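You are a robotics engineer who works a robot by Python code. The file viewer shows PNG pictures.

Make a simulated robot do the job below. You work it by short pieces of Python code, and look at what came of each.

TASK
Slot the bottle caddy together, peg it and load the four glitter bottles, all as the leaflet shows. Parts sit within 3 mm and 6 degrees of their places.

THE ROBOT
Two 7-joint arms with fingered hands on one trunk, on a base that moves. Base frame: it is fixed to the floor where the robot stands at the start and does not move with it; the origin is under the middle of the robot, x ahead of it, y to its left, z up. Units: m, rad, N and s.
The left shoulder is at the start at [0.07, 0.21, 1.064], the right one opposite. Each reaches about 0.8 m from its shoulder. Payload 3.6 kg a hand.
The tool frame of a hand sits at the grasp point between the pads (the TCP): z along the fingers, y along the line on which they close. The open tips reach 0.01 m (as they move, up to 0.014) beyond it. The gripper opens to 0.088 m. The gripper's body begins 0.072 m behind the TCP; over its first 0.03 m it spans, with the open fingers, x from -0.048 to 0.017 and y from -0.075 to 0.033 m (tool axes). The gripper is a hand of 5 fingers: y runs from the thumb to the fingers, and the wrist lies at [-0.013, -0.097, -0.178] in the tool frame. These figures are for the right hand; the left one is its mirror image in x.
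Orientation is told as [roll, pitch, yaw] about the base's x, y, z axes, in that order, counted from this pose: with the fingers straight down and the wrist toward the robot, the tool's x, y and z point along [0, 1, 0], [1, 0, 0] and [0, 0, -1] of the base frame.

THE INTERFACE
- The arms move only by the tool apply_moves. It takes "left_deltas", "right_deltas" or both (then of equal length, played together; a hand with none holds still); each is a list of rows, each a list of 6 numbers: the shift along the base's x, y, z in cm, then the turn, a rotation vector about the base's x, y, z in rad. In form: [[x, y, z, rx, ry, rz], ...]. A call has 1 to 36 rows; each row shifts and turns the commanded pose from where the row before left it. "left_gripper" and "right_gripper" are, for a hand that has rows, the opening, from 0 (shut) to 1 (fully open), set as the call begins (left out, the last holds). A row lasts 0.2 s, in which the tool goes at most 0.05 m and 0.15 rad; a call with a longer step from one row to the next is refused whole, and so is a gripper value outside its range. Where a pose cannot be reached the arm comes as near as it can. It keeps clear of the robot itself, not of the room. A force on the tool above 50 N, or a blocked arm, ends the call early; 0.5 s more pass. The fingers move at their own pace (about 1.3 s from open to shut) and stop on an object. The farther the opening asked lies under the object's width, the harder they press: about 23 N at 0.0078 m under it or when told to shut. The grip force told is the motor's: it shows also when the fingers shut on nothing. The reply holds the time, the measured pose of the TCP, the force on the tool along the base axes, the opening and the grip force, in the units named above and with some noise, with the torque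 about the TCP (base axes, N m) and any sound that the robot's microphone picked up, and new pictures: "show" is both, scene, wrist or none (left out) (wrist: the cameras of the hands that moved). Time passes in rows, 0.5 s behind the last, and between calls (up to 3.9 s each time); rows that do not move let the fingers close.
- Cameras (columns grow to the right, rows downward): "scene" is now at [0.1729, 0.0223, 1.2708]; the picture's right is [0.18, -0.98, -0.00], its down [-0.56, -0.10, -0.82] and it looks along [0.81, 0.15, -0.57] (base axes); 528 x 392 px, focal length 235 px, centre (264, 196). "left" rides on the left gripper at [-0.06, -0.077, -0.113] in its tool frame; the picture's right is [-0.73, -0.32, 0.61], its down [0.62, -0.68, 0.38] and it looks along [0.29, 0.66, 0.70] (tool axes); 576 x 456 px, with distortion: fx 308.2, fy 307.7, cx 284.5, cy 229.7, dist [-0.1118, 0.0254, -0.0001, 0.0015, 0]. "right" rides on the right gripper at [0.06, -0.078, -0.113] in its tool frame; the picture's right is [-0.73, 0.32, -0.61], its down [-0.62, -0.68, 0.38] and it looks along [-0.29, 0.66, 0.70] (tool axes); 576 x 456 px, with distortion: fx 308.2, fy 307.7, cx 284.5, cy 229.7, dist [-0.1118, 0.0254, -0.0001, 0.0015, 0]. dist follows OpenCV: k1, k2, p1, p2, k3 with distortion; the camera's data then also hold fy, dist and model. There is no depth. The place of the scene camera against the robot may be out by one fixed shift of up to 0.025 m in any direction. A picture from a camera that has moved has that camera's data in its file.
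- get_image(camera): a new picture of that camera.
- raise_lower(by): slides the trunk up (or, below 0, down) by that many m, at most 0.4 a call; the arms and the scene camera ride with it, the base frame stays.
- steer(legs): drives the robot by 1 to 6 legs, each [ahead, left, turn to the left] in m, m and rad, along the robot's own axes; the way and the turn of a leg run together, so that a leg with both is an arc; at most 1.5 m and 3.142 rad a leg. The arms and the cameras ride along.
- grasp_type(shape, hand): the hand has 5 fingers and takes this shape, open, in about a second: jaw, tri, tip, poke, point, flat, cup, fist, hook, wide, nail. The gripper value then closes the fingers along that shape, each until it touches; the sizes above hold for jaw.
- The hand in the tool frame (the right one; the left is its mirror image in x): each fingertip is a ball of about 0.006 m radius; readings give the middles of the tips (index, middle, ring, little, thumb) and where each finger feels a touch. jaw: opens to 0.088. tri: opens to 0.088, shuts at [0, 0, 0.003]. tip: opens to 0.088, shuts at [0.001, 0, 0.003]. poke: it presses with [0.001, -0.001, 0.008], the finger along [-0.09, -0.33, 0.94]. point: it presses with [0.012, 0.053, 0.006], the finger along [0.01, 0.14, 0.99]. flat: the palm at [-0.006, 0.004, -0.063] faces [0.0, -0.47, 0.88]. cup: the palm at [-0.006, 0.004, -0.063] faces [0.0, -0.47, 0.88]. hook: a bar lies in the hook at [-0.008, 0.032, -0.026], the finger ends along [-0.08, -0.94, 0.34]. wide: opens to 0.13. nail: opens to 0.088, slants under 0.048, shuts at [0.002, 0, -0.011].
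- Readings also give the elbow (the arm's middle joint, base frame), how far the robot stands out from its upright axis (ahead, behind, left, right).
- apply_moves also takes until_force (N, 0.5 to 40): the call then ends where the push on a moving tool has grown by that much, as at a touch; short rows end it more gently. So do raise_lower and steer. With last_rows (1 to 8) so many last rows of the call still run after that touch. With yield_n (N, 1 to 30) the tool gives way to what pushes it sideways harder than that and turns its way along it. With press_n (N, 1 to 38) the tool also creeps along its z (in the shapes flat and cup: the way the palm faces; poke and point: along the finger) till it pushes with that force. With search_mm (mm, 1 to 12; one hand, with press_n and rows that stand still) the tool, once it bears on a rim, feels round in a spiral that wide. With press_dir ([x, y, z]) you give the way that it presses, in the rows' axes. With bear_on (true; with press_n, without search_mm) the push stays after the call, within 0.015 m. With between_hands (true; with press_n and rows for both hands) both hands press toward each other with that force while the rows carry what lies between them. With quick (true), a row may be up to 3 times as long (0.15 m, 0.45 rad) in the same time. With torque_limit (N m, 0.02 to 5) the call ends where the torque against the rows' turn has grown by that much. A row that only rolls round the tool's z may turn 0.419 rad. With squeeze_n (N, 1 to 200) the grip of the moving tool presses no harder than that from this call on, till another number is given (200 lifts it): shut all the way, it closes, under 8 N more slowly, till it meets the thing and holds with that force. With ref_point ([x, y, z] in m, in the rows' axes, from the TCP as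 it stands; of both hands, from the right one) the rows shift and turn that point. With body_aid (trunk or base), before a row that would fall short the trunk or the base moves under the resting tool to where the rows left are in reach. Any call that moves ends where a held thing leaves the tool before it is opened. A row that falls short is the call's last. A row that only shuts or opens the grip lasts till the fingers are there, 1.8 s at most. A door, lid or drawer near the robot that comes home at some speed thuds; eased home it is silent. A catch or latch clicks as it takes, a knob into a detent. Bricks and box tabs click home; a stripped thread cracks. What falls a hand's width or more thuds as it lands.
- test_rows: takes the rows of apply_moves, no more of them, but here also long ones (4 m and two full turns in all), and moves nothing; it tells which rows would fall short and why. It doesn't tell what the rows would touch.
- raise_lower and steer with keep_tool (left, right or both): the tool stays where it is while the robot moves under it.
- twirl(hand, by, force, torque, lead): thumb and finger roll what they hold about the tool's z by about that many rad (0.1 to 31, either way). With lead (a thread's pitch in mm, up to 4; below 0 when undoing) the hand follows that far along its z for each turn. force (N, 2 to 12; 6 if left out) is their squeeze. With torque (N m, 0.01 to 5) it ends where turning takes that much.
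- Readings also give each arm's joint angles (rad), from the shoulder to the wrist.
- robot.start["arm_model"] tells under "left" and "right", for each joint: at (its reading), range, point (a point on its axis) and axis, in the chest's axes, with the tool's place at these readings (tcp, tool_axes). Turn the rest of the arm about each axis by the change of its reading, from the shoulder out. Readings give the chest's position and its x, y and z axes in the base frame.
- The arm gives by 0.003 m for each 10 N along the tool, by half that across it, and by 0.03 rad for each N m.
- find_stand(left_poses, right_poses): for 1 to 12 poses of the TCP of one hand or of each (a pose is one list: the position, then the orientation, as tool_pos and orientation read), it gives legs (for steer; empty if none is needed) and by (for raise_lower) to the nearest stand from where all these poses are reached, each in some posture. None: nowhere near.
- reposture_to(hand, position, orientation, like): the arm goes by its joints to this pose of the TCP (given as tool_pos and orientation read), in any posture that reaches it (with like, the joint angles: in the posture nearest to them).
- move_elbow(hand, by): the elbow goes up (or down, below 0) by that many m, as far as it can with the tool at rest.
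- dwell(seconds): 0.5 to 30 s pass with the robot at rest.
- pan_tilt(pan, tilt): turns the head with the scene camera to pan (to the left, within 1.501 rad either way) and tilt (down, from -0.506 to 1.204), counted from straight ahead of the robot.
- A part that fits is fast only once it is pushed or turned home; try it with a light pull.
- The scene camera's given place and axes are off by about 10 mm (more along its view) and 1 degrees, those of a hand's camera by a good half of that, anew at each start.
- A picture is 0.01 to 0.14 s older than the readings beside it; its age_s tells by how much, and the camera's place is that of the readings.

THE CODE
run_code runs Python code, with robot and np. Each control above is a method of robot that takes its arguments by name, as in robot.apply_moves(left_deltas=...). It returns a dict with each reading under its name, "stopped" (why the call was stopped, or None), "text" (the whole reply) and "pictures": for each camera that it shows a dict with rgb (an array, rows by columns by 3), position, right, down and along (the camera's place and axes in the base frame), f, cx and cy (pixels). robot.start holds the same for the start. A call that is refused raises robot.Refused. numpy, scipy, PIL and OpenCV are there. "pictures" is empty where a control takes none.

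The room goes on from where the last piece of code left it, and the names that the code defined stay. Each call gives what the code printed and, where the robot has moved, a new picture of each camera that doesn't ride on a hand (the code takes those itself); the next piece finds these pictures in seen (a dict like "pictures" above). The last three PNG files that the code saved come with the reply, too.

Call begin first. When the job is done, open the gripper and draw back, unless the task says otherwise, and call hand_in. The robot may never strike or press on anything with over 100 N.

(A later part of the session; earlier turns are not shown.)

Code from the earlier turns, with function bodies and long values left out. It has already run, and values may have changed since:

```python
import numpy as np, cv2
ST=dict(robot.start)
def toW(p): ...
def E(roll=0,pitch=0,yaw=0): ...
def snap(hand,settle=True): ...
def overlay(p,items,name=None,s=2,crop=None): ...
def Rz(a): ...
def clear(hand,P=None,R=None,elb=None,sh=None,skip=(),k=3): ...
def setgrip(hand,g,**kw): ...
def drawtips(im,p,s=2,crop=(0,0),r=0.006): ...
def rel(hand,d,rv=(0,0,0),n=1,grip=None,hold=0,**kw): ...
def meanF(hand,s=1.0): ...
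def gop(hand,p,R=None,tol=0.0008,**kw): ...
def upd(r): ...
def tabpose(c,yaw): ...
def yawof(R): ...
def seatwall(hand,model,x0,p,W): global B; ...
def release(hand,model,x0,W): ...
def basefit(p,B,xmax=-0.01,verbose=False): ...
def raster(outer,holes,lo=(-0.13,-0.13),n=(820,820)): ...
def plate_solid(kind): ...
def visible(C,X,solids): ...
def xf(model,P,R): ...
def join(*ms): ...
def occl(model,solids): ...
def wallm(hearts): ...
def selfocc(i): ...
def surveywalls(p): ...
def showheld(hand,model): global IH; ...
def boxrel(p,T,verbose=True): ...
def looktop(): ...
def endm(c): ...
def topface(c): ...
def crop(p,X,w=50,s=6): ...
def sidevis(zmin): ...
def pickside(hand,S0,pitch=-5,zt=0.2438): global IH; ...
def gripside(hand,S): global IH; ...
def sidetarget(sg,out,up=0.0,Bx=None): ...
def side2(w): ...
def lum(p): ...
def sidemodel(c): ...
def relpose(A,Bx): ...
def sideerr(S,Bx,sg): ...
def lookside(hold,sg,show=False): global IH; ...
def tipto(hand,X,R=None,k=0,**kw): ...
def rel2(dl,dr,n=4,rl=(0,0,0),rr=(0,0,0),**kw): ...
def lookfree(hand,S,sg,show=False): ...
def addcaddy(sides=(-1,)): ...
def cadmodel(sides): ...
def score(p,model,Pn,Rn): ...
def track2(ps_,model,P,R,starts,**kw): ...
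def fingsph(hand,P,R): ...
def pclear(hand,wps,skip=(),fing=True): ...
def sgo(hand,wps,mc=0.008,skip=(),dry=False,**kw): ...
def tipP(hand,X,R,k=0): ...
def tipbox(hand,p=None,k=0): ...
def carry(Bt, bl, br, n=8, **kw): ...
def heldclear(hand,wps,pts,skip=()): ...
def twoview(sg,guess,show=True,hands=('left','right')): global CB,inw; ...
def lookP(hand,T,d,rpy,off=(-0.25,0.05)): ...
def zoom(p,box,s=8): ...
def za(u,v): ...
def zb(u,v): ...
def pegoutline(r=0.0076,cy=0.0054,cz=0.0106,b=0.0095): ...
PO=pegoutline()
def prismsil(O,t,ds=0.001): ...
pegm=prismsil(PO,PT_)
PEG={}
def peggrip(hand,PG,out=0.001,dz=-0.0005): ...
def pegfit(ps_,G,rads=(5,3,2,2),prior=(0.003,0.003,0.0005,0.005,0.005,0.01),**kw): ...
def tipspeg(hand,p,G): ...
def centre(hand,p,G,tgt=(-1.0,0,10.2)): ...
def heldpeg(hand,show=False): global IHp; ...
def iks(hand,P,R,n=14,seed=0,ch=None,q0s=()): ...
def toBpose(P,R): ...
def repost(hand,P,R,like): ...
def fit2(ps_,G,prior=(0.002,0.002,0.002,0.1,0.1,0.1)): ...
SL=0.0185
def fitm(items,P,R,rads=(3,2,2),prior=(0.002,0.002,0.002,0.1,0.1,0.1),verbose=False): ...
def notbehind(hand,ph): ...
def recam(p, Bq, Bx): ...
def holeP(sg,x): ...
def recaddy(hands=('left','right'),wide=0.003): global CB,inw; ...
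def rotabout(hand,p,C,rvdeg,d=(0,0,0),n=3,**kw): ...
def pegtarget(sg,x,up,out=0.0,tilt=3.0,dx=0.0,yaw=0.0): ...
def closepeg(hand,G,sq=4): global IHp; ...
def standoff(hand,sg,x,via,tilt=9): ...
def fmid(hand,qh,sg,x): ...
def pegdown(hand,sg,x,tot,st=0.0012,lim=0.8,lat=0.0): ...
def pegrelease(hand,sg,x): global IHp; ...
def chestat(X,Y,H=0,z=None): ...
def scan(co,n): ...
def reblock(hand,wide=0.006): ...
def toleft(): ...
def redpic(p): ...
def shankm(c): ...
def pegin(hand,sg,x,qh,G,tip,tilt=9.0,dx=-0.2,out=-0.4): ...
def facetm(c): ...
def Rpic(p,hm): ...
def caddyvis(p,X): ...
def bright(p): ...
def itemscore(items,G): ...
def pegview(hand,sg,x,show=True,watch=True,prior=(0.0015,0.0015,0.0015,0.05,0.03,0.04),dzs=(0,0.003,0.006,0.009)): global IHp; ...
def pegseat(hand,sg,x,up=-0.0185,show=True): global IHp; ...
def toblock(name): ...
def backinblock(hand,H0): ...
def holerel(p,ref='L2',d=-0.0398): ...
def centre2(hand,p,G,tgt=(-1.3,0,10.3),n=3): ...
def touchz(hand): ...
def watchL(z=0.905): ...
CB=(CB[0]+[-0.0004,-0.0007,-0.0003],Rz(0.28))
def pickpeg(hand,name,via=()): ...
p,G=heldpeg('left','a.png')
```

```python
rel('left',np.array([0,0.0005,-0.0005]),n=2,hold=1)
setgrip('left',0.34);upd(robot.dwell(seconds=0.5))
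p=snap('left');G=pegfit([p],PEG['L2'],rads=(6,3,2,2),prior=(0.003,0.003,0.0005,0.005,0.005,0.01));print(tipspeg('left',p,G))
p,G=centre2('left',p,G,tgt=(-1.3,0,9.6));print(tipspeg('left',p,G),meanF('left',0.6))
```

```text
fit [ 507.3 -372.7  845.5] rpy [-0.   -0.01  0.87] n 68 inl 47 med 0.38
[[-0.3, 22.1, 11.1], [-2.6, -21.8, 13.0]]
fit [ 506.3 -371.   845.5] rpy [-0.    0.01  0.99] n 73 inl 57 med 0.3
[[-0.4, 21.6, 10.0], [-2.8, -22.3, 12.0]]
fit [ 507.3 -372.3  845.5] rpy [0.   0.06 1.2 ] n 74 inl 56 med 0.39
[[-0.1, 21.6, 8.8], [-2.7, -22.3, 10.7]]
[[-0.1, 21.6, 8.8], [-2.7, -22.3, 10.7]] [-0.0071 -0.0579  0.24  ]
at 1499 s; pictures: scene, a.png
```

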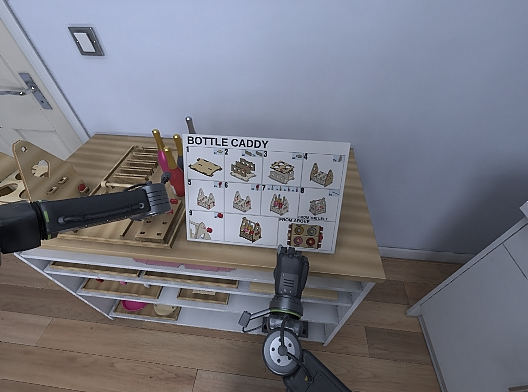

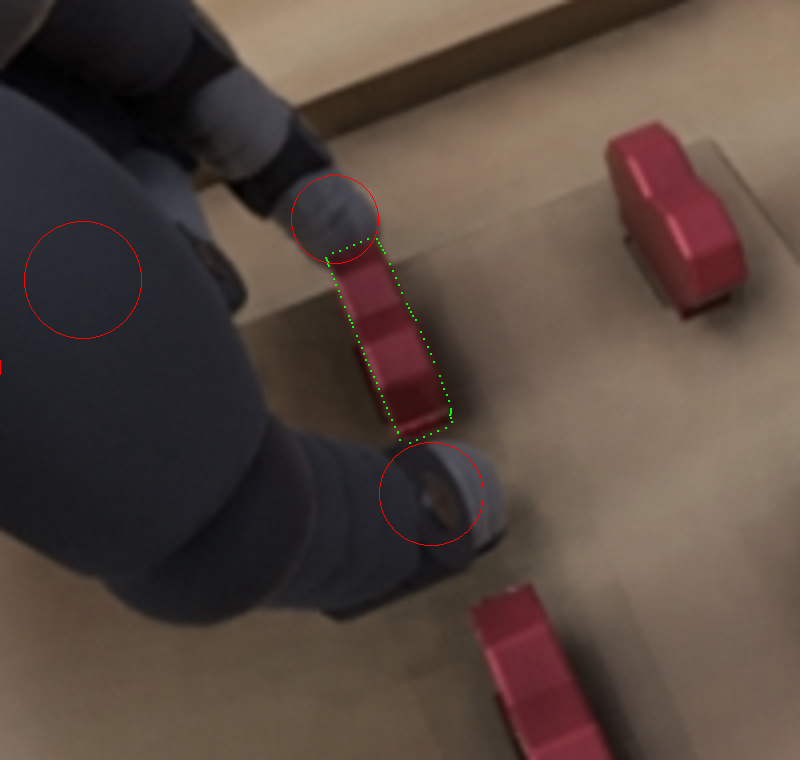

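```python
p,G=closepeg('left',G);print(touchz('left'),meanF('left',0.8))
```

```text
fit [ 506.4 -372.3  845.8] rpy [0.05 3.76 1.07] n 55 inl 52 med 0.16
gap 0.0187 [[-0.0, 16.3, 8.1], [-1.7, -17.1, 10.1]] [[0.0005, 0.0127, 0.0032], None, None, None, [-0.0001, -0.0121, 0.0017]]
([-1.3, -0.4], 33.4) [-0.344   1.9312 -0.1   ]
at 1502 s; pictures: scene, b.png
```

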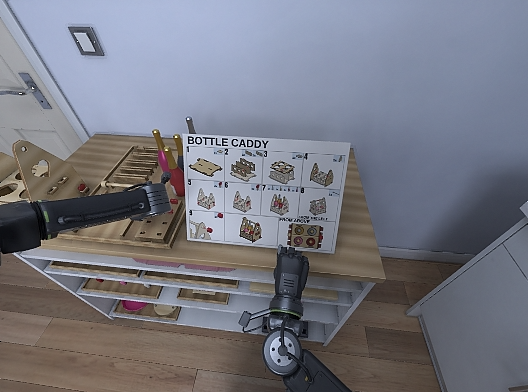

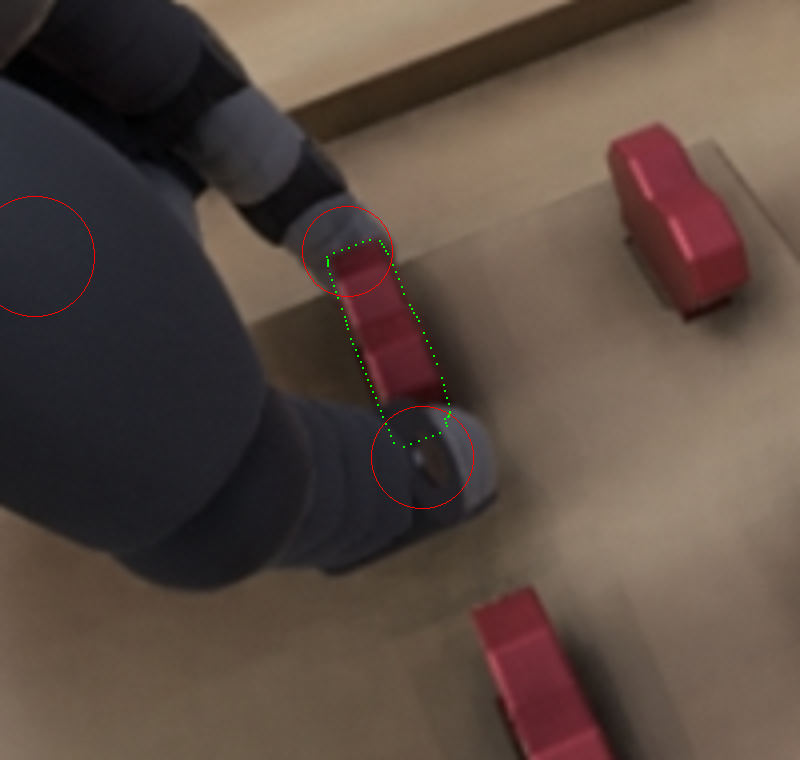

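```python
for i in range(3):
    F=meanF('left',0.7);print(F.round(2))
    if abs(F[1])<0.6:break
    rel('left',np.array([0,np.sign(F[1])*0.0006,0]),n=2,hold=1)
r=rel('left',np.array([0,0,0.006]),n=6,until_force=2.5)
p,G=heldpeg('left','a.png');print(touchz('left'))
```

```text
[-0.23  1.61  0.11]
[ 0.19 -0.08  0.29]
fit [ 505.8 -370.8  857.6] rpy [-0.36  2.7  -0.52] n 57 inl 49 med 0.22
   tips [[-0.7, 13.3, 3.9], [-0.6, -14.6, 3.4]] gap 0.0147 gf 4.1 F [-0.5  0.7 -0.5] [1, 0, 0, 0, 1]
([-0.9, -4.7], 27.9)
at 1507 s; pictures: scene, a.png
```

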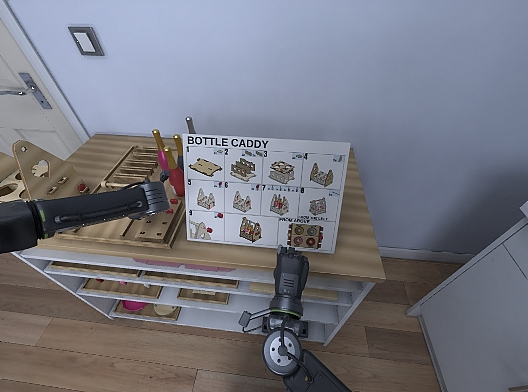

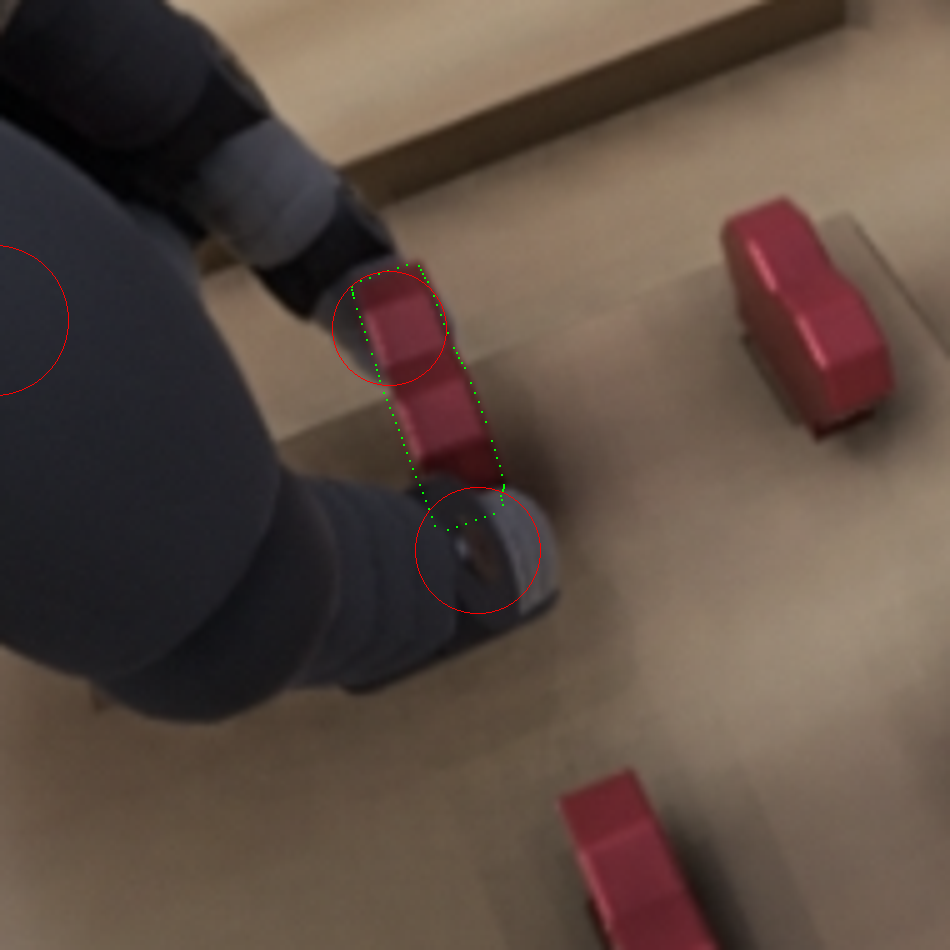

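```python
print(SL,pegm[0].shape if isinstance(pegm,tuple) else type(pegm));print(PO)
upd(robot.dwell(seconds=3));p,G=heldpeg('left');print(touchz('left'))
```

```text
0.0185 <class 'function'>
[[ 0.0095  0.    ]
 [ 0.0095  0.0047]
 [ 0.0108  0.0052]
 [ 0.013   0.0106]
 [ 0.0108  0.016 ]
 [ 0.0054  0.0182]
 [ 0.      0.016 ]
 [-0.0054  0.0182]
 [-0.0108  0.016 ]
 [-0.013   0.0106]
 [-0.0108  0.0052]
 [-0.0095  0.0047]
 [-0.0095  0.    ]]
fit [ 506.6 -370.7  857.7] rpy [-0.36  0.89  0.93] n 57 inl 45 med 0.15
   tips [[-1.2, 13.0, 4.5], [-1.0, -14.9, 4.6]] gap 0.0161 gf 4.2 F [0.  1.4 0. ] [1, 0, 0, 0, 1]
([0.7, -3.7], 27.9)
at 1510 s; pictures: scene
```

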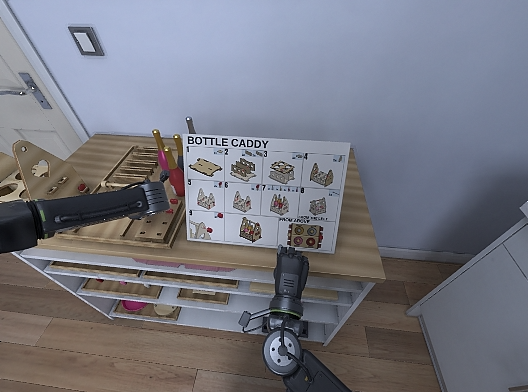

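```python
r=rel('left',np.array([0,0.0005,0.008]),n=6,until_force=3)
p,G=heldpeg('left');print(touchz('left'))
if not r['stopped']:
    r=rel('left',np.array([0,0,0.012]),n=4,until_force=3)
    p,G=heldpeg('left','a.png');print(touchz('left'))
```

```text
fit [ 507.1 -369.8  865.2] rpy [-0.52 -0.1   0.33] n 57 inl 45 med 0.28
   tips [[-1.6, 13.0, 4.6], [-1.0, -14.9, 4.6]] gap 0.016 gf 4.7 F [ 0.  -0.2  0.1] [1, 0, 0, 0, 1]
([-0.9, -1.0], 27.9)
fit [ 506.8 -370.1  876.2] rpy [-0.57  1.22 -2.11] n 59 inl 48 med 0.21
   tips [[-1.6, 13.0, 4.9], [-1.8, -15.4, 3.6]] gap 0.0156 gf 4.4 F [ 0.  -0.1 -0.1] [1, 0, 0, 0, 1]
([-0.4, -2.1], 28.3)
at 1515 s; pictures: scene, a.png
```

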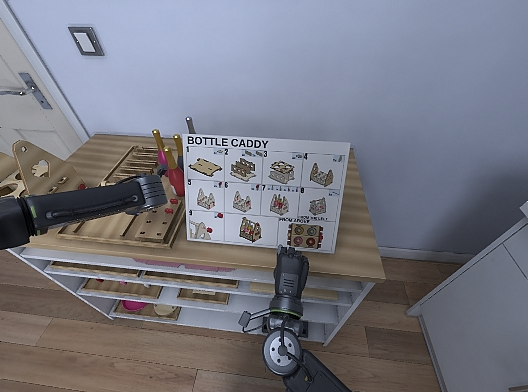

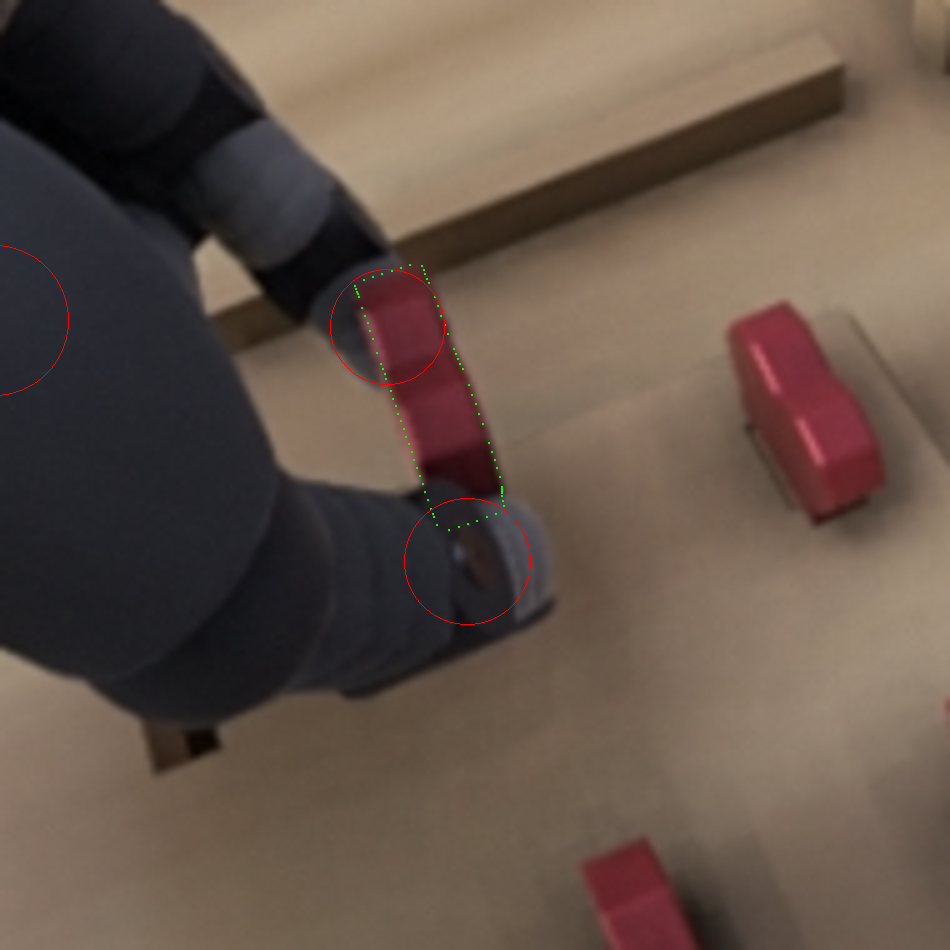

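```python
PEG.pop('L2');toleft();p,G=heldpeg('left');print(touchz('left'))
watchL(z=0.98);print(recaddy(hands=('right',),wide=0.005));print(CB[0],yawof(CB[1]))
```

```text
left clear [(0.017, 'pegs', 'f4'), (0.0321, 'leaflet', 'cam'), (0.0628, 'table', 'f4')] 
[1.368, 1.438, -1.744, 2.101, 1.333, -0.372, 0.93] hh 0.17504175633095984 [(0.095, 'leaflet', 'palm'), (0.11, 'leafstand', 'palm'), (0.127, 'pegs', 'palm')]
base [-0.0941  0.0744  0.0188] None
left p [0.3663 0.3167 0.9803] rpy [-38.1  -0.2   0.4] F [ 0.3 -0.5  0.5] T [-0.01 -0.    0.  ] gap 0.0168 gf 4.1
right p [0.3526 0.0744 0.9183] rpy [  0.1 -60.   -3.6] F [ 0.9 -0.  -0.4] T [-0.02  0.01  0.  ] gap 0.0806 gf 0.0
[(0.23, 'caddy', 'palm'), (0.231, 'cs1_1', 'palm'), (0.235, 'cs1_0', 'palm')] [(0.099, 'caddy', 'palm'), (0.101, 'cs1_0', 'palm'), (0.106, 'table', 'palm')]
fit [366.  313.2 974.7] rpy [  2.77  -7.37 -90.75] n 44 inl 39 med 0.19
   tips [[-1.2, 13.4, 2.0], [-1.7, -14.6, 4.7]] gap 0.0168 gf 4.5 F [-0.3 -0.2 -0.2] [1, 0, 0, 0, 1]
([-1.7, -0.7], 28.1)
right clear [(0.0651, 'cs1_1', 'f4'), (0.0709, 'cs1_0', 'f4'), (0.0801, 'cs1_2', 'f4')] 
track2 [516.7  15.9 841.9] rpy [-0.08  0.05  0.05] [[638.0, 1482.0]]
[{'position': array([0.2635, 0.1379, 0.9769]), 'right': array([-0.4152, -0.691 ,  0.5917]), 'down': array([-0.0538, -0.6306, -0.7742]), 'along': array([ 0.9081, -0.3533,  0.2246]), 'f': 308.2, 'cx': 284.5, 'cy': 229.7, 'fy': 307.7, 'dist': array([-0.1118,  0.0254, -0.0001,  0.0015,  0.    ]), 'model': 'radial', 'age_s': 0.088, 'rgb': array([[[135, 133, 133],
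        [134, 132, 132],
        [136, 133, 133],
        ...,
        [ 99,  99, 108],
        [ 99,  98, 108],
        [102, 100, 110]],

       [[137, 133, 133],
        [137, 133, 134],
        [136, 133, 133],
        ...,
        [100, 100, 109],
        [ 99,  99, 108],
        [101,  99, 110]],

       [[137, 130, 132],
        [137, 132, 133],
        [136, 133, 134],
        ...,
        [101, 101, 110],
        [101, 101, 111],
        [100,  99, 109]],

       ...,

       [[ 46,  36,  26],
        [ 45,  35,  25],
        [ 45,  36,  26],
        ...,
        [ 60,  54,  52],
        [ 57,  52,  50],
        [ 54,  50,  49]],

       [[ 49,  39,  29],
        [ 43,  33,  23],
        [ 42,  33,  22],
        ...,
        [ 63,  58,  56],
        [ 61,  56,  53],
        [ 58,  54,  52]],

       [[ 51,  40,  30],
        [ 45,  35,  24],
        [ 44,  35,  24],
        ...,
        [ 72,  66,  64],
        [ 68,  63,  60],
        [ 64,  59,  57]]], shape=(456, 576, 3), dtype=uint8), 'hand': 'right', 'tR': array([[ 0.072 ,  0.4971,  0.8647],
       [ 0.9974, -0.0343, -0.0633],
       [-0.0018,  0.867 , -0.4983]]), 'tP': array([0.3847, 0.0735, 0.9889]), 'dis': array([ 0.    , -0.0014,  0.0004]), 'tips': array([[ 0.0053, -0.0033, -0.049 ],
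       [-0.0081, -0.0063, -0.0483],
       [-0.0211, -0.0076, -0.0531],
       [-0.031 , -0.0083, -0.0558],
       [ 0.0153,  0.0147, -0.0157]]), 'rP': array([0.3846, 0.074 , 0.9888]), 'rR': array([[ 0.0738,  0.4963,  0.865 ],
       [ 0.9973, -0.0354, -0.0647],
       [-0.0015,  0.8674, -0.4976]]), 'lum': array([[4.9533, 4.9509, 4.9553, ..., 4.7012, 4.702 , 4.7142],
       [4.9561, 4.9569, 4.9566, ..., 4.7073, 4.706 , 4.711 ],
       [4.9534, 4.9575, 4.9588, ..., 4.7127, 4.7128, 4.7078],
       ...,
       [3.7922, 3.7641, 3.7527, ..., 4.1489, 4.1192, 4.0956],
       [3.8254, 3.7473, 3.7177, ..., 4.217 , 4.1787, 4.1486],
       [3.8528, 3.7676, 3.7295, ..., 4.3025, 4.2553, 4.2146]], shape=(456, 576)), 'hm': array([[0, 0, 0, ..., 0, 0, 0],
       [0, 0, 0, ..., 0, 0, 0],
       [0, 0, 0, ..., 0, 0, 0],
       ...,
       [0, 0, 0, ..., 1, 1, 1],
       [0, 0, 0, ..., 1, 1, 1],
       [0, 0, 0, ..., 0, 0, 0]], shape=(456, 576), dtype=uint8)}]
[0.5167 0.0159 0.8419] 0.049403474654321176
at 1527 s; pictures: scene
```

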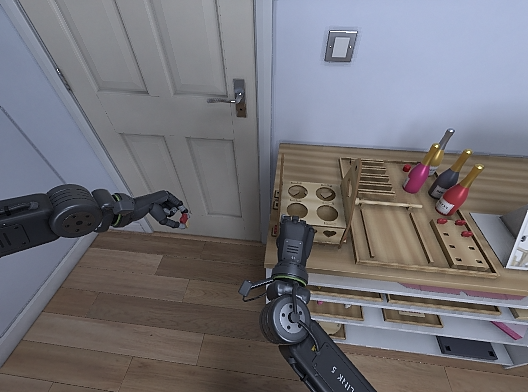

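```python
p,G=heldpeg('left')
qh,G,tip=standoff('left',1,0.022,[(np.array([0.47,0.23,1.0]),E(-38,0,0))])
```

```text
fit [366.  313.2 974.9] rpy [  3.6   -7.52 -90.54] n 44 inl 39 med 0.16
   tips [[-1.2, 13.5, 1.6], [-1.8, -14.5, 4.7]] gap 0.0168 gf 3.7 F [ 0.1 -0.2  0.2] [1, 0, 0, 0, 1]
rpy [-39.5   3.3   0.4] hh 0.078
left clear [(0.0149, 'cs1_0', 'f0'), (0.015, 'cs1_1', 'f0'), (0.0303, 'cs1_2', 'f4')] 
  caddy seen [-0.4 -0.6  0.4] [-0.   0.1  0.1] 0.41 0.06
  tip[x,out,up] [ 1.6 15.  11.1] roll -1.1 tilt 7.5 yaw -1.6 score [80, 76, 50, 38] fingers [[15.0, 18.3, 30.9], [-13.0, 19.6, 33.8]] midx 1.0 gap 0.0167 F [ 0.1 -0.1 -0.6]
[(0.032, 'cs1_3', 'cam'), (0.035, 'cs1_1', 'palm'), (0.035, 'cs1_2', 'palm')]
at 1533 s; pictures: scene, a.png
```

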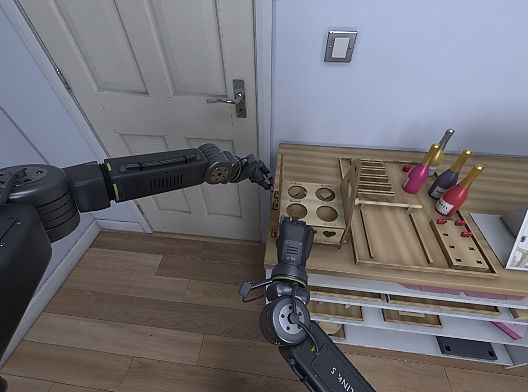

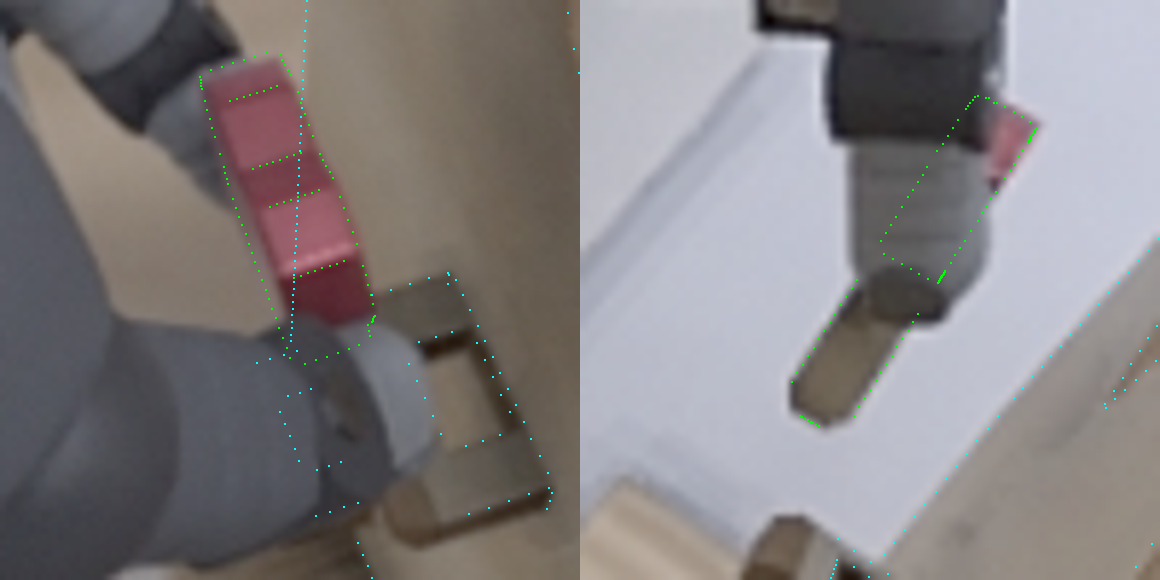

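```python
qh,G,tip=pegin('left',1,0.022,qh,G,tip,tilt=9.5,dx=-0.1,out=-0.3)
```

```text
caddy seen [-0.2 -0.6  0. ] [ 0.3 -0.1 -0.1] 0.48 0.03
  tip[x,out,up] [-0.5  2.1  4.6] roll -1.5 tilt 8.8 yaw -0.0 score [61, 57, 45, 41] fingers [[13.4, 6.1, 24.2], [-14.7, 6.6, 26.9]] midx -0.7 gap 0.0167 F [0.1 0.1 0. ]
  caddy seen [ 0.  -0.2  0.2] [ 0.3 -0.1 -0.1] 0.44 0.03
  tip[x,out,up] [-1.4  1.3  2.3] roll -3.0 tilt 8.6 yaw 0.3 score [58, 56, 46, 41] fingers [[13.6, 5.2, 21.8], [-14.5, 5.6, 24.4]] midx -0.5 gap 0.0167 F [ 0.   0.3 -0.1]
  caddy seen [-0.1 -0.6 -0.4] [ 0.3 -0.1 -0. ] 0.49 0.02
  tip[x,out,up] [ 0.1 -0.1  1.6] roll -4.0 tilt 8.1 yaw 0.2 score [61, 58, 41, 44] fingers [[15.8, 3.6, 21.0], [-12.3, 4.1, 23.6]] midx 1.7 gap 0.0167 F [-0.1 -0.3 -0.1]
[(0.018, 'cs1_3', 'cam'), (0.021, 'cs1_1', 'palm'), (0.024, 'cs1_0', 'palm')]
at 1537 s; pictures: scene, a.png
```

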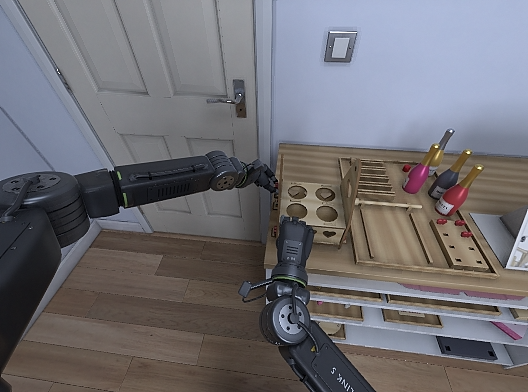

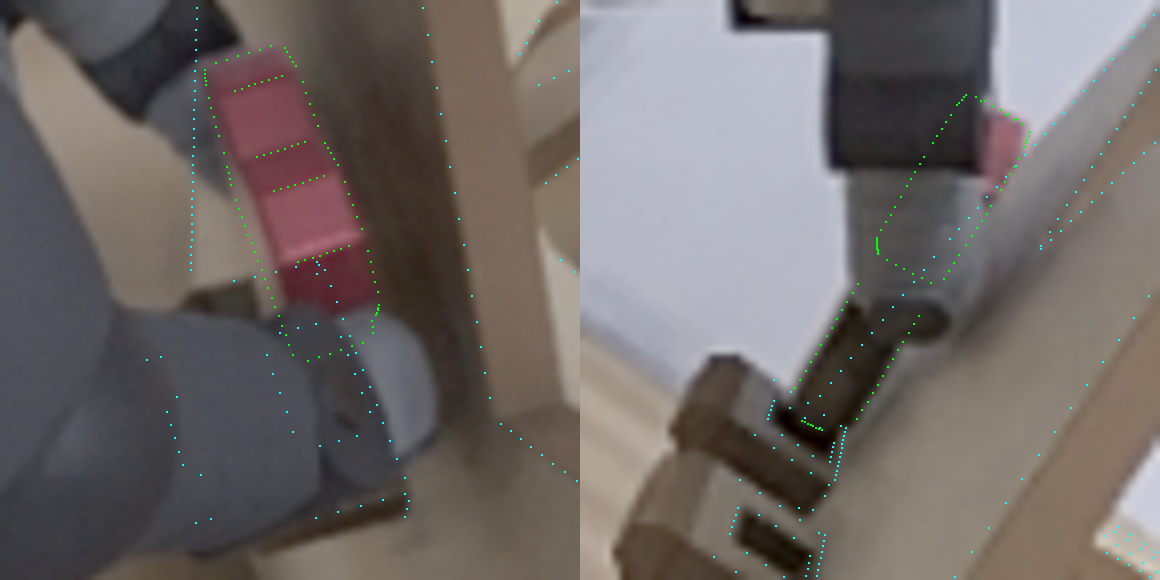

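```python
rel('left',np.array([-0.0006,0,0]),n=2,hold=1)
qh,G,tip=pegdown('left',1,0.022,0.0048,lat=0.0002)
```

```text
down 1.2 [-0.   0.1 -0.1] 0.0167
   down 2.4 [-0.5 -0.3 -0.6] 0.0167
   down 3.6 [-0.   0.1  0.4] 0.0167
   down 4.8 [ 0.3 -0.4  0.4] 0.0167
  caddy seen [-1.1 -0.2 -0. ] [ 0.1 -0.1 -0.1] 0.39 0.07
  tip[x,out,up] [-0.5 -0.4 -2.7] roll -4.3 tilt 10.9 yaw 0.5 score [58, 55, 45, 49] fingers [[15.2, 4.3, 16.7], [-12.9, 4.7, 19.2]] midx 1.2 gap 0.0166 F [ 0.4 -0.2  0.2]
at 1544 s; pictures: scene, a.png
```

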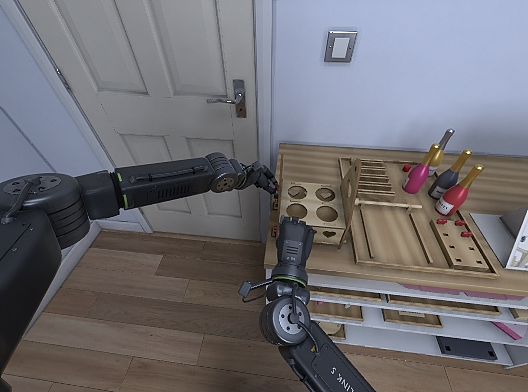

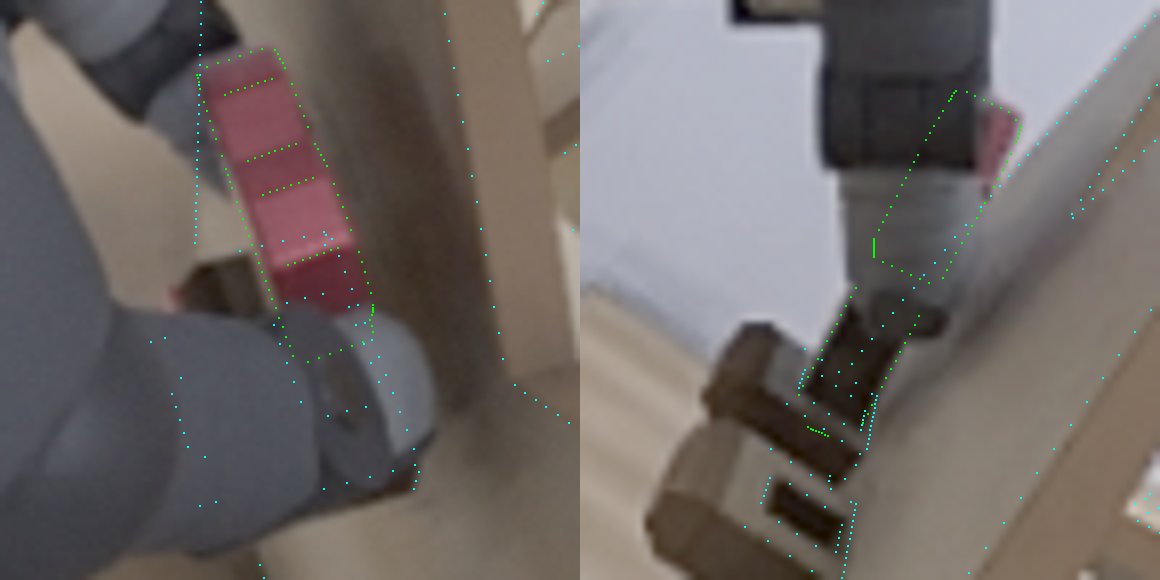

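```python
qh,G,tip=pegdown('left',1,0.022,0.0018,st=0.0009,lat=0.0004)
```

```text
down 0.9 [0.8 0.  0.5] 0.0166
  caddy seen [-0.  -0.4 -0.2] [ 0.1 -0.1 -0.1] 0.44 0.08
  tip[x,out,up] [-1.  -0.5 -3.4] roll -4.4 tilt 9.9 yaw 0.5 score [54, 52, 50, 47] fingers [[14.9, 3.8, 15.9], [-13.2, 4.2, 18.4]] midx 0.9 gap 0.0166 F [0.5 0.2 0.2]
at 1546 s; pictures: scene, a.png
```

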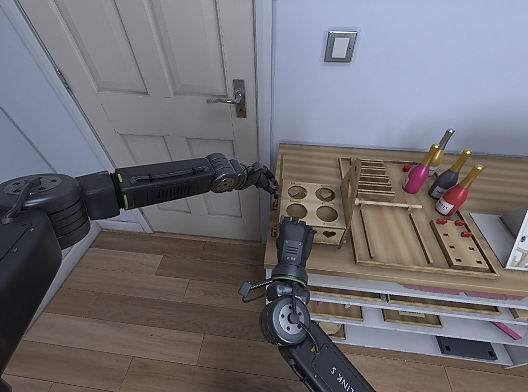

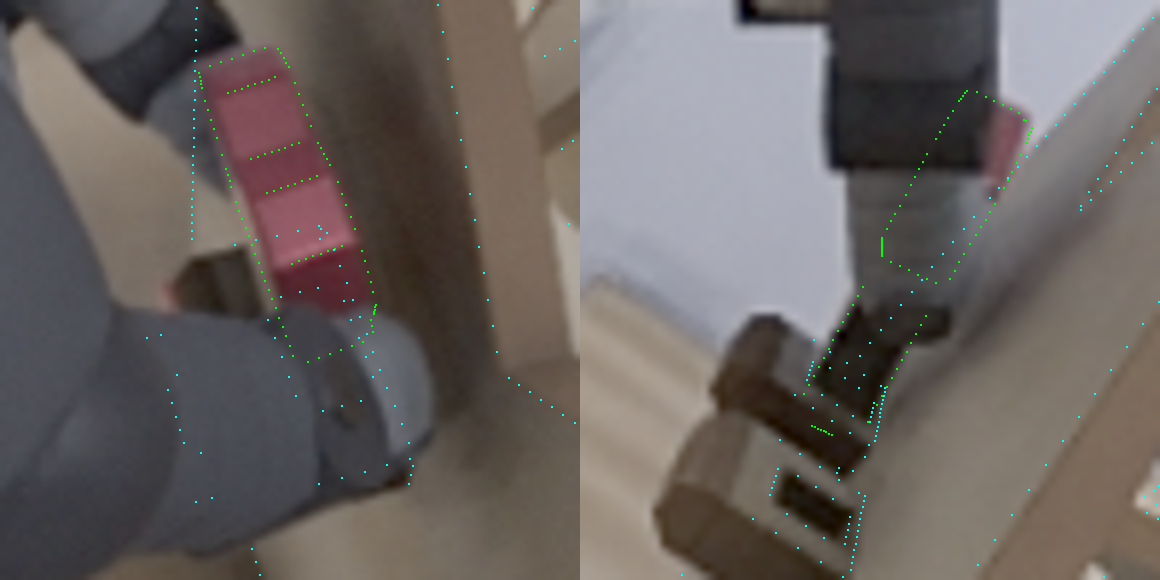

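```python
qh,G,tip=pegrelease('left',1,0.022);print(ST['text'][-300:])
```

```text
caddy seen [ 0.1 -0.2  0.4] [ 0.2 -0.  -0. ] 0.4 0.08
  tip[x,out,up] [ -0.1   0.1 -18.5] roll -0.5 tilt -0.6 yaw -0.7 score [82, 77, 34, 46] fingers [[23.3, 17.0, 23.7], [-20.8, 17.2, 27.0]] midx 1.3 gap 0.0307 F [ 0.1  0.  -0. ]
[-0.762, 0.178]
robot x, y, heading: [-0.1199, 0.0006, 0.682]
stands out: [0.676, 0.267, 0.43, 0.294]
chest position: [-0.1173, 0.0024, 1.2285]
chest axes: [[0.777, 0.6295, -0.0024], [-0.6295, 0.777, -0.0007], [0.0015, 0.0021, 1.0]]
head pan, tilt: [0.101, 0.799]
stops so far: 1, the hardest at 60 N
at 1552 s; pictures: scene, b.png, a.png
```

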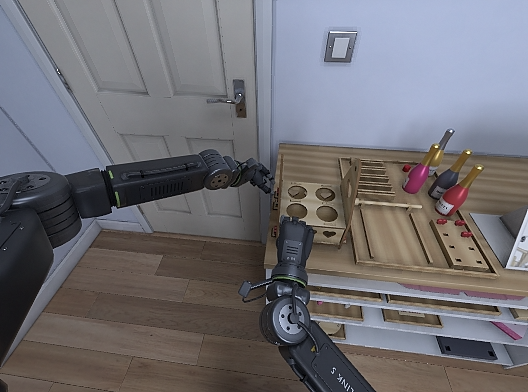

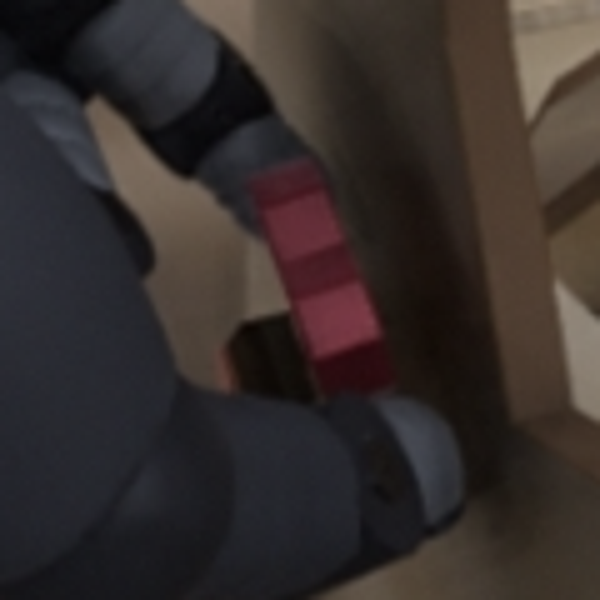

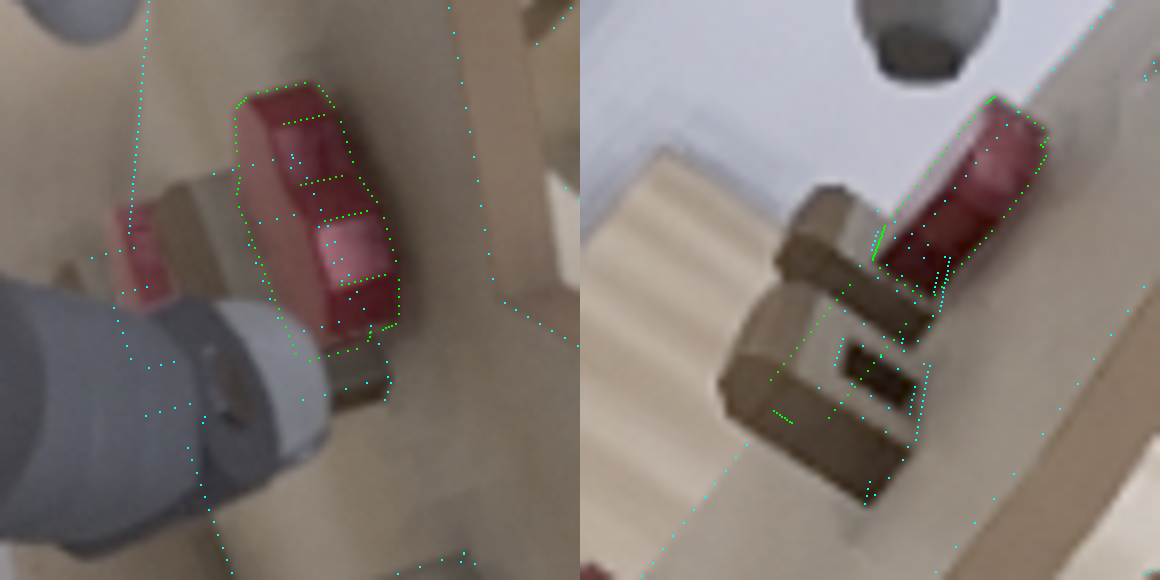

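```python
p,G=toblock('L3')
```

```text
left clear [(0.0202, 'caddy', 'f0'), (0.0223, 'cs1_0', 'f4'), (0.0226, 'cs1_1', 'f4')] 
[1.105, 1.478, -1.457, 2.229, 0.506, -0.962, 2.08] hh 0.19692141469880864
right clear [(0.0617, 'cs1_0', 'f4'), (0.0631, 'cs1_1', 'f4'), (0.0641, 'caddy', 'f4')] 
base [-0.0838 -0.7855 -0.0032] None
[(0.126, 'pegs', 'palm'), (0.127, 'leaflet', 'palm'), (0.145, 'rimF', 'palm')] [(0.096, 'table', 'palm'), (0.109, 'leaflet', 'palm'), (0.133, 'leafstand', 'palm')]
left clear [(0.0267, 'leaflet', 'cam'), (0.043, 'pegs', 'f0'), (0.0536, 'red', 'f4')] 
[1.152, 0.913, -1.443, 1.452, 0.539, -1.415, 2.461] [(0.026, 'leaflet', 'cam'), (0.059, 'pegs', 'palm'), (0.064, 'redn', 'cam')]
track [ 491.1 -394.6  844.3] rpy [-0.   -0.   -0.03] score 67/217
  block shift [1.1 0.4 0.3]
(2, 'every row is in reach')
left clear [(0.023, 'leaflet', 'cam'), (0.0334, 'pegs', 'f0'), (0.0477, 'red', 'f4')] 
gop err [ 0.5 -0.3  0.9] [ 0.1 -0.1  0.1]
fit [ 546.7 -371.8  845.8] rpy [-0.01 -0.03  0.74] n 34 inl 32 med 0.18
[[-0.2, 21.7, 35.5], [-1.2, -19.4, 36.8]] [(0.02, 'leaflet', 'cam'), (0.025, 'pegs', 'palm'), (0.039, 'redn', 'cam')]
fit [ 547.6 -371.6  845.8] rpy [-0.01  0.05  0.93] n 69 inl 44 med 0.46
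[[-0.1, 21.0, 9.6], [-1.3, -20.1, 10.9]] [-0.1 -0.2 -0.5]
at 1572 s; pictures: scene, c.png, a.png
```

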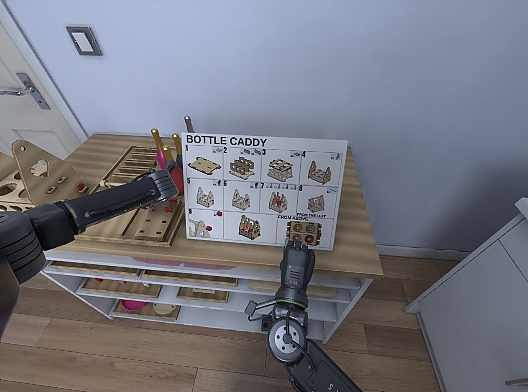

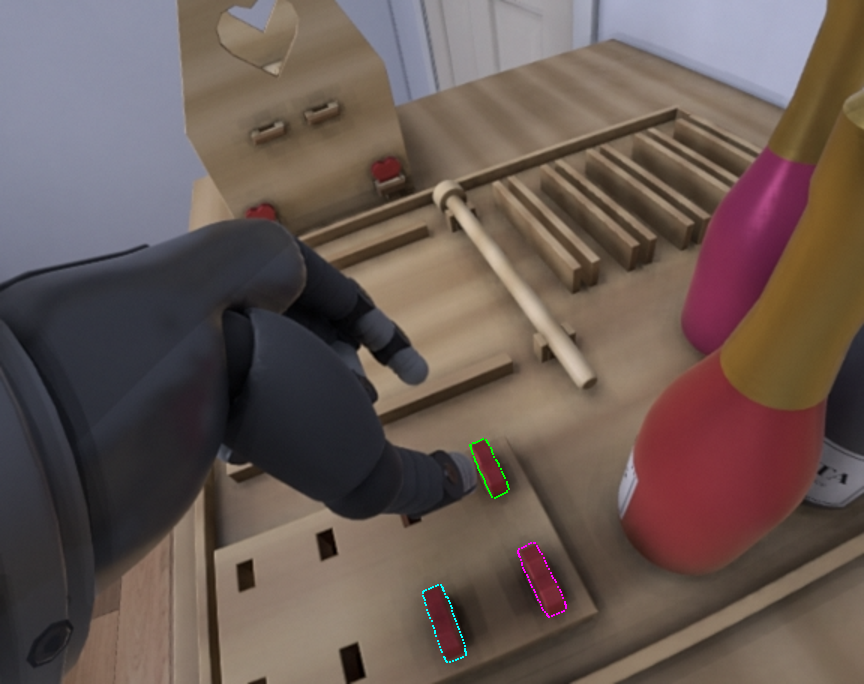

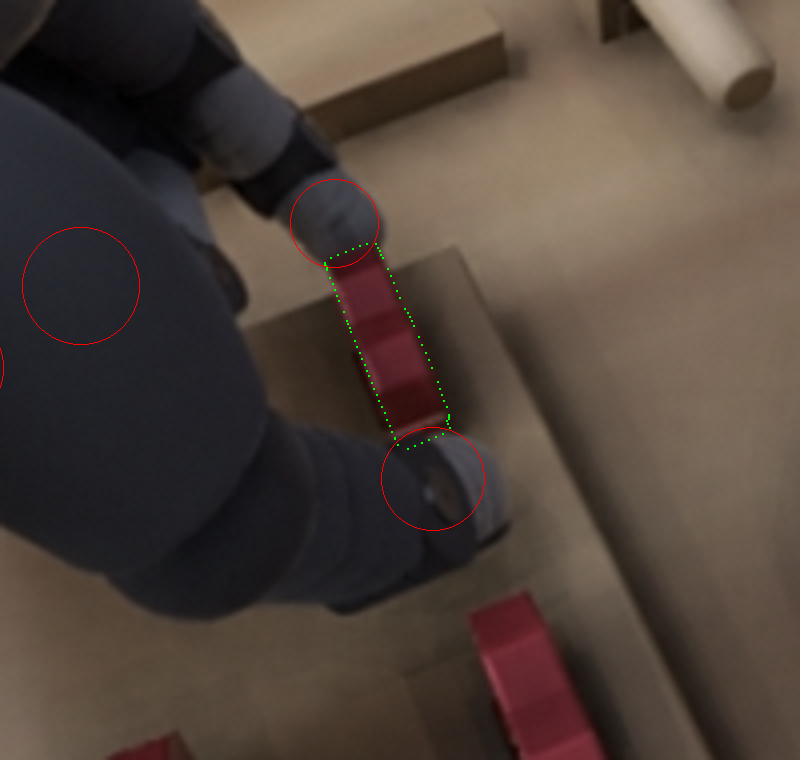

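```python
def ease(hand,lim=0.6,n=3):
    for i in range(n):
        F=meanF(hand,0.7);print('   F',F.round(2))
        if np.abs(F[:2]).max()<lim:break
        k=int(np.argmax(np.abs(F[:2])));d=np.zeros(3);d[k]=np.sign(F[k])*0.0006
        rel(hand,d,n=2,hold=1)
rel('left',np.array([-0.0003,0.0005,0]),n=2,hold=1)
p,G=closepeg('left',G);print(touchz('left'));ease('left',0.7)
r=rel('left',np.array([0,0,0.006]),n=6,until_force=2.5)
p,G=heldpeg('left','a.png');print(touchz('left'))
```

```text
fit [ 546.3 -371.6  846.8] rpy [-0.07 -1.94  1.35] n 55 inl 53 med 0.17
gap 0.0221 [[-0.6, 17.5, 10.1], [-1.8, -16.6, 11.1]] [[-0.0011, 0.0132, 0.0018], None, None, None, [0.0001, -0.0129, 0.0033]]
([-1.4, 1.4], 34.2)
   F [-0.09  2.14 -0.1 ]
   F [-0.2   1.78 -0.24]
   F [ 0.36 -0.7   0.13]
fit [ 546.9 -371.9  850.1] rpy [ 0.01 -1.68  0.53] n 53 inl 47 med 0.14
   tips [[-1.9, 17.3, 10.3], [-0.9, -15.7, 11.7]] gap 0.0205 gf 4.2 F [ 0.1 -0.7 -0.4] [1, 0, 0, 0, 1]
([-0.1, 1.1], 33.0)
at 1582 s; pictures: scene, b.png, a.png
```

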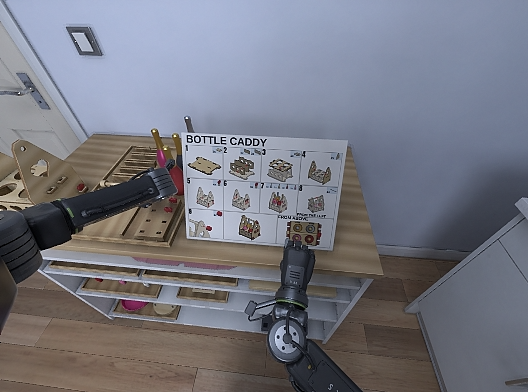

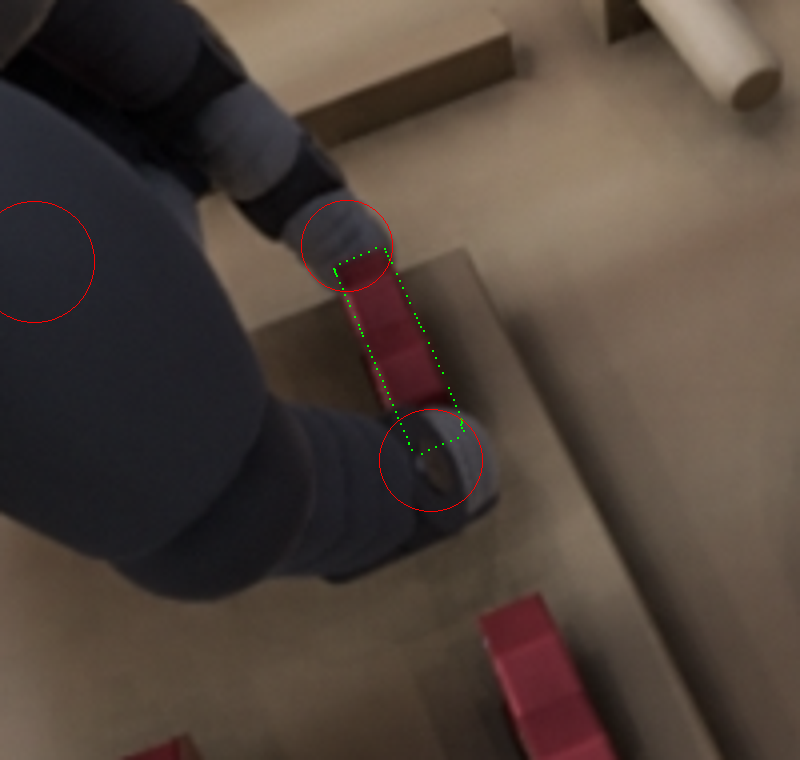

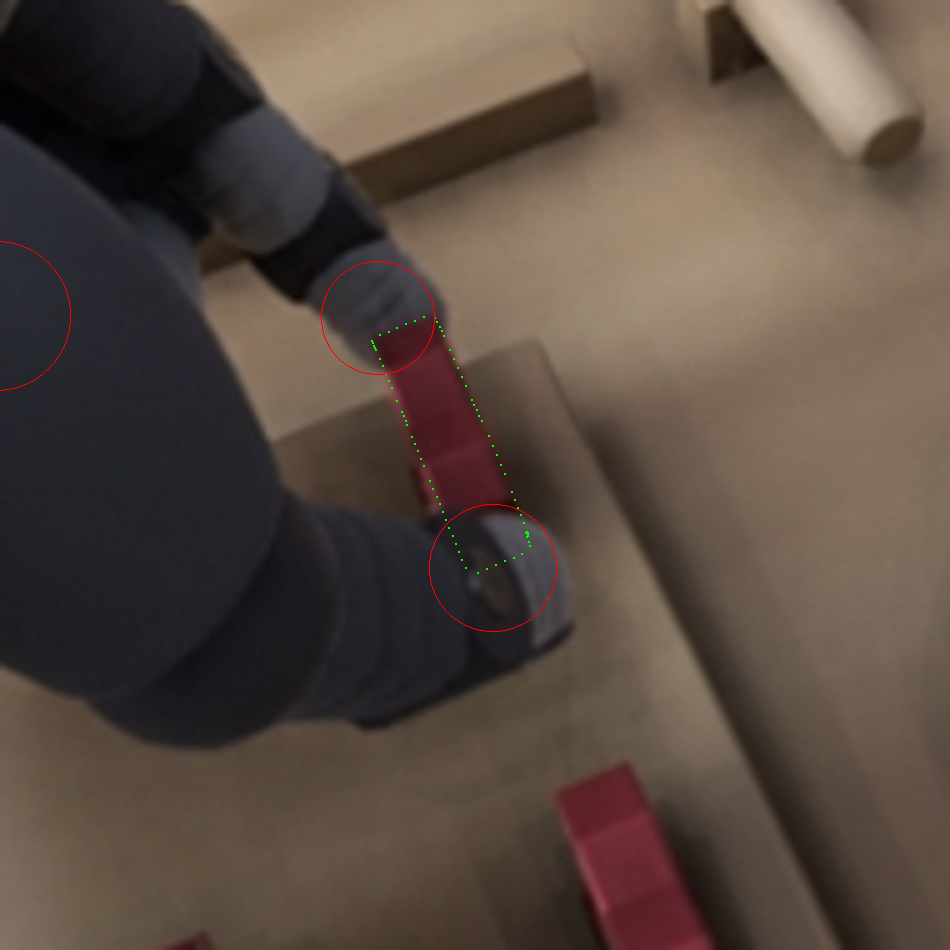

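```python
r=rel('left',np.array([0,0,-0.005]),n=5,until_force=2.5)
setgrip('left',0.34);upd(robot.dwell(seconds=0.5))
rel('left',np.array([0,0,-0.0018]),n=2,hold=1)
p=snap('left');G=pegfit([p],PEG['L3'],rads=(6,3,2,2),prior=(0.003,0.003,0.0005,0.005,0.005,0.01));print(tipspeg('left',p,G),meanF('left',0.6))
drawtips(overlay(p,[(pegm,*G)],s=4,crop=(190,190,390,380)),p,s=4,crop=(190,190)).save('a.png')
```

```text
fit [ 546.8 -371.3  845.8] rpy [-0.01 -0.01  0.94] n 68 inl 47 med 0.41
[[-0.9, 22.8, 10.0], [-2.2, -20.6, 10.2]] [ 0.2748  0.1406 -0.05  ]
at 1587 s; pictures: scene, a.png
```

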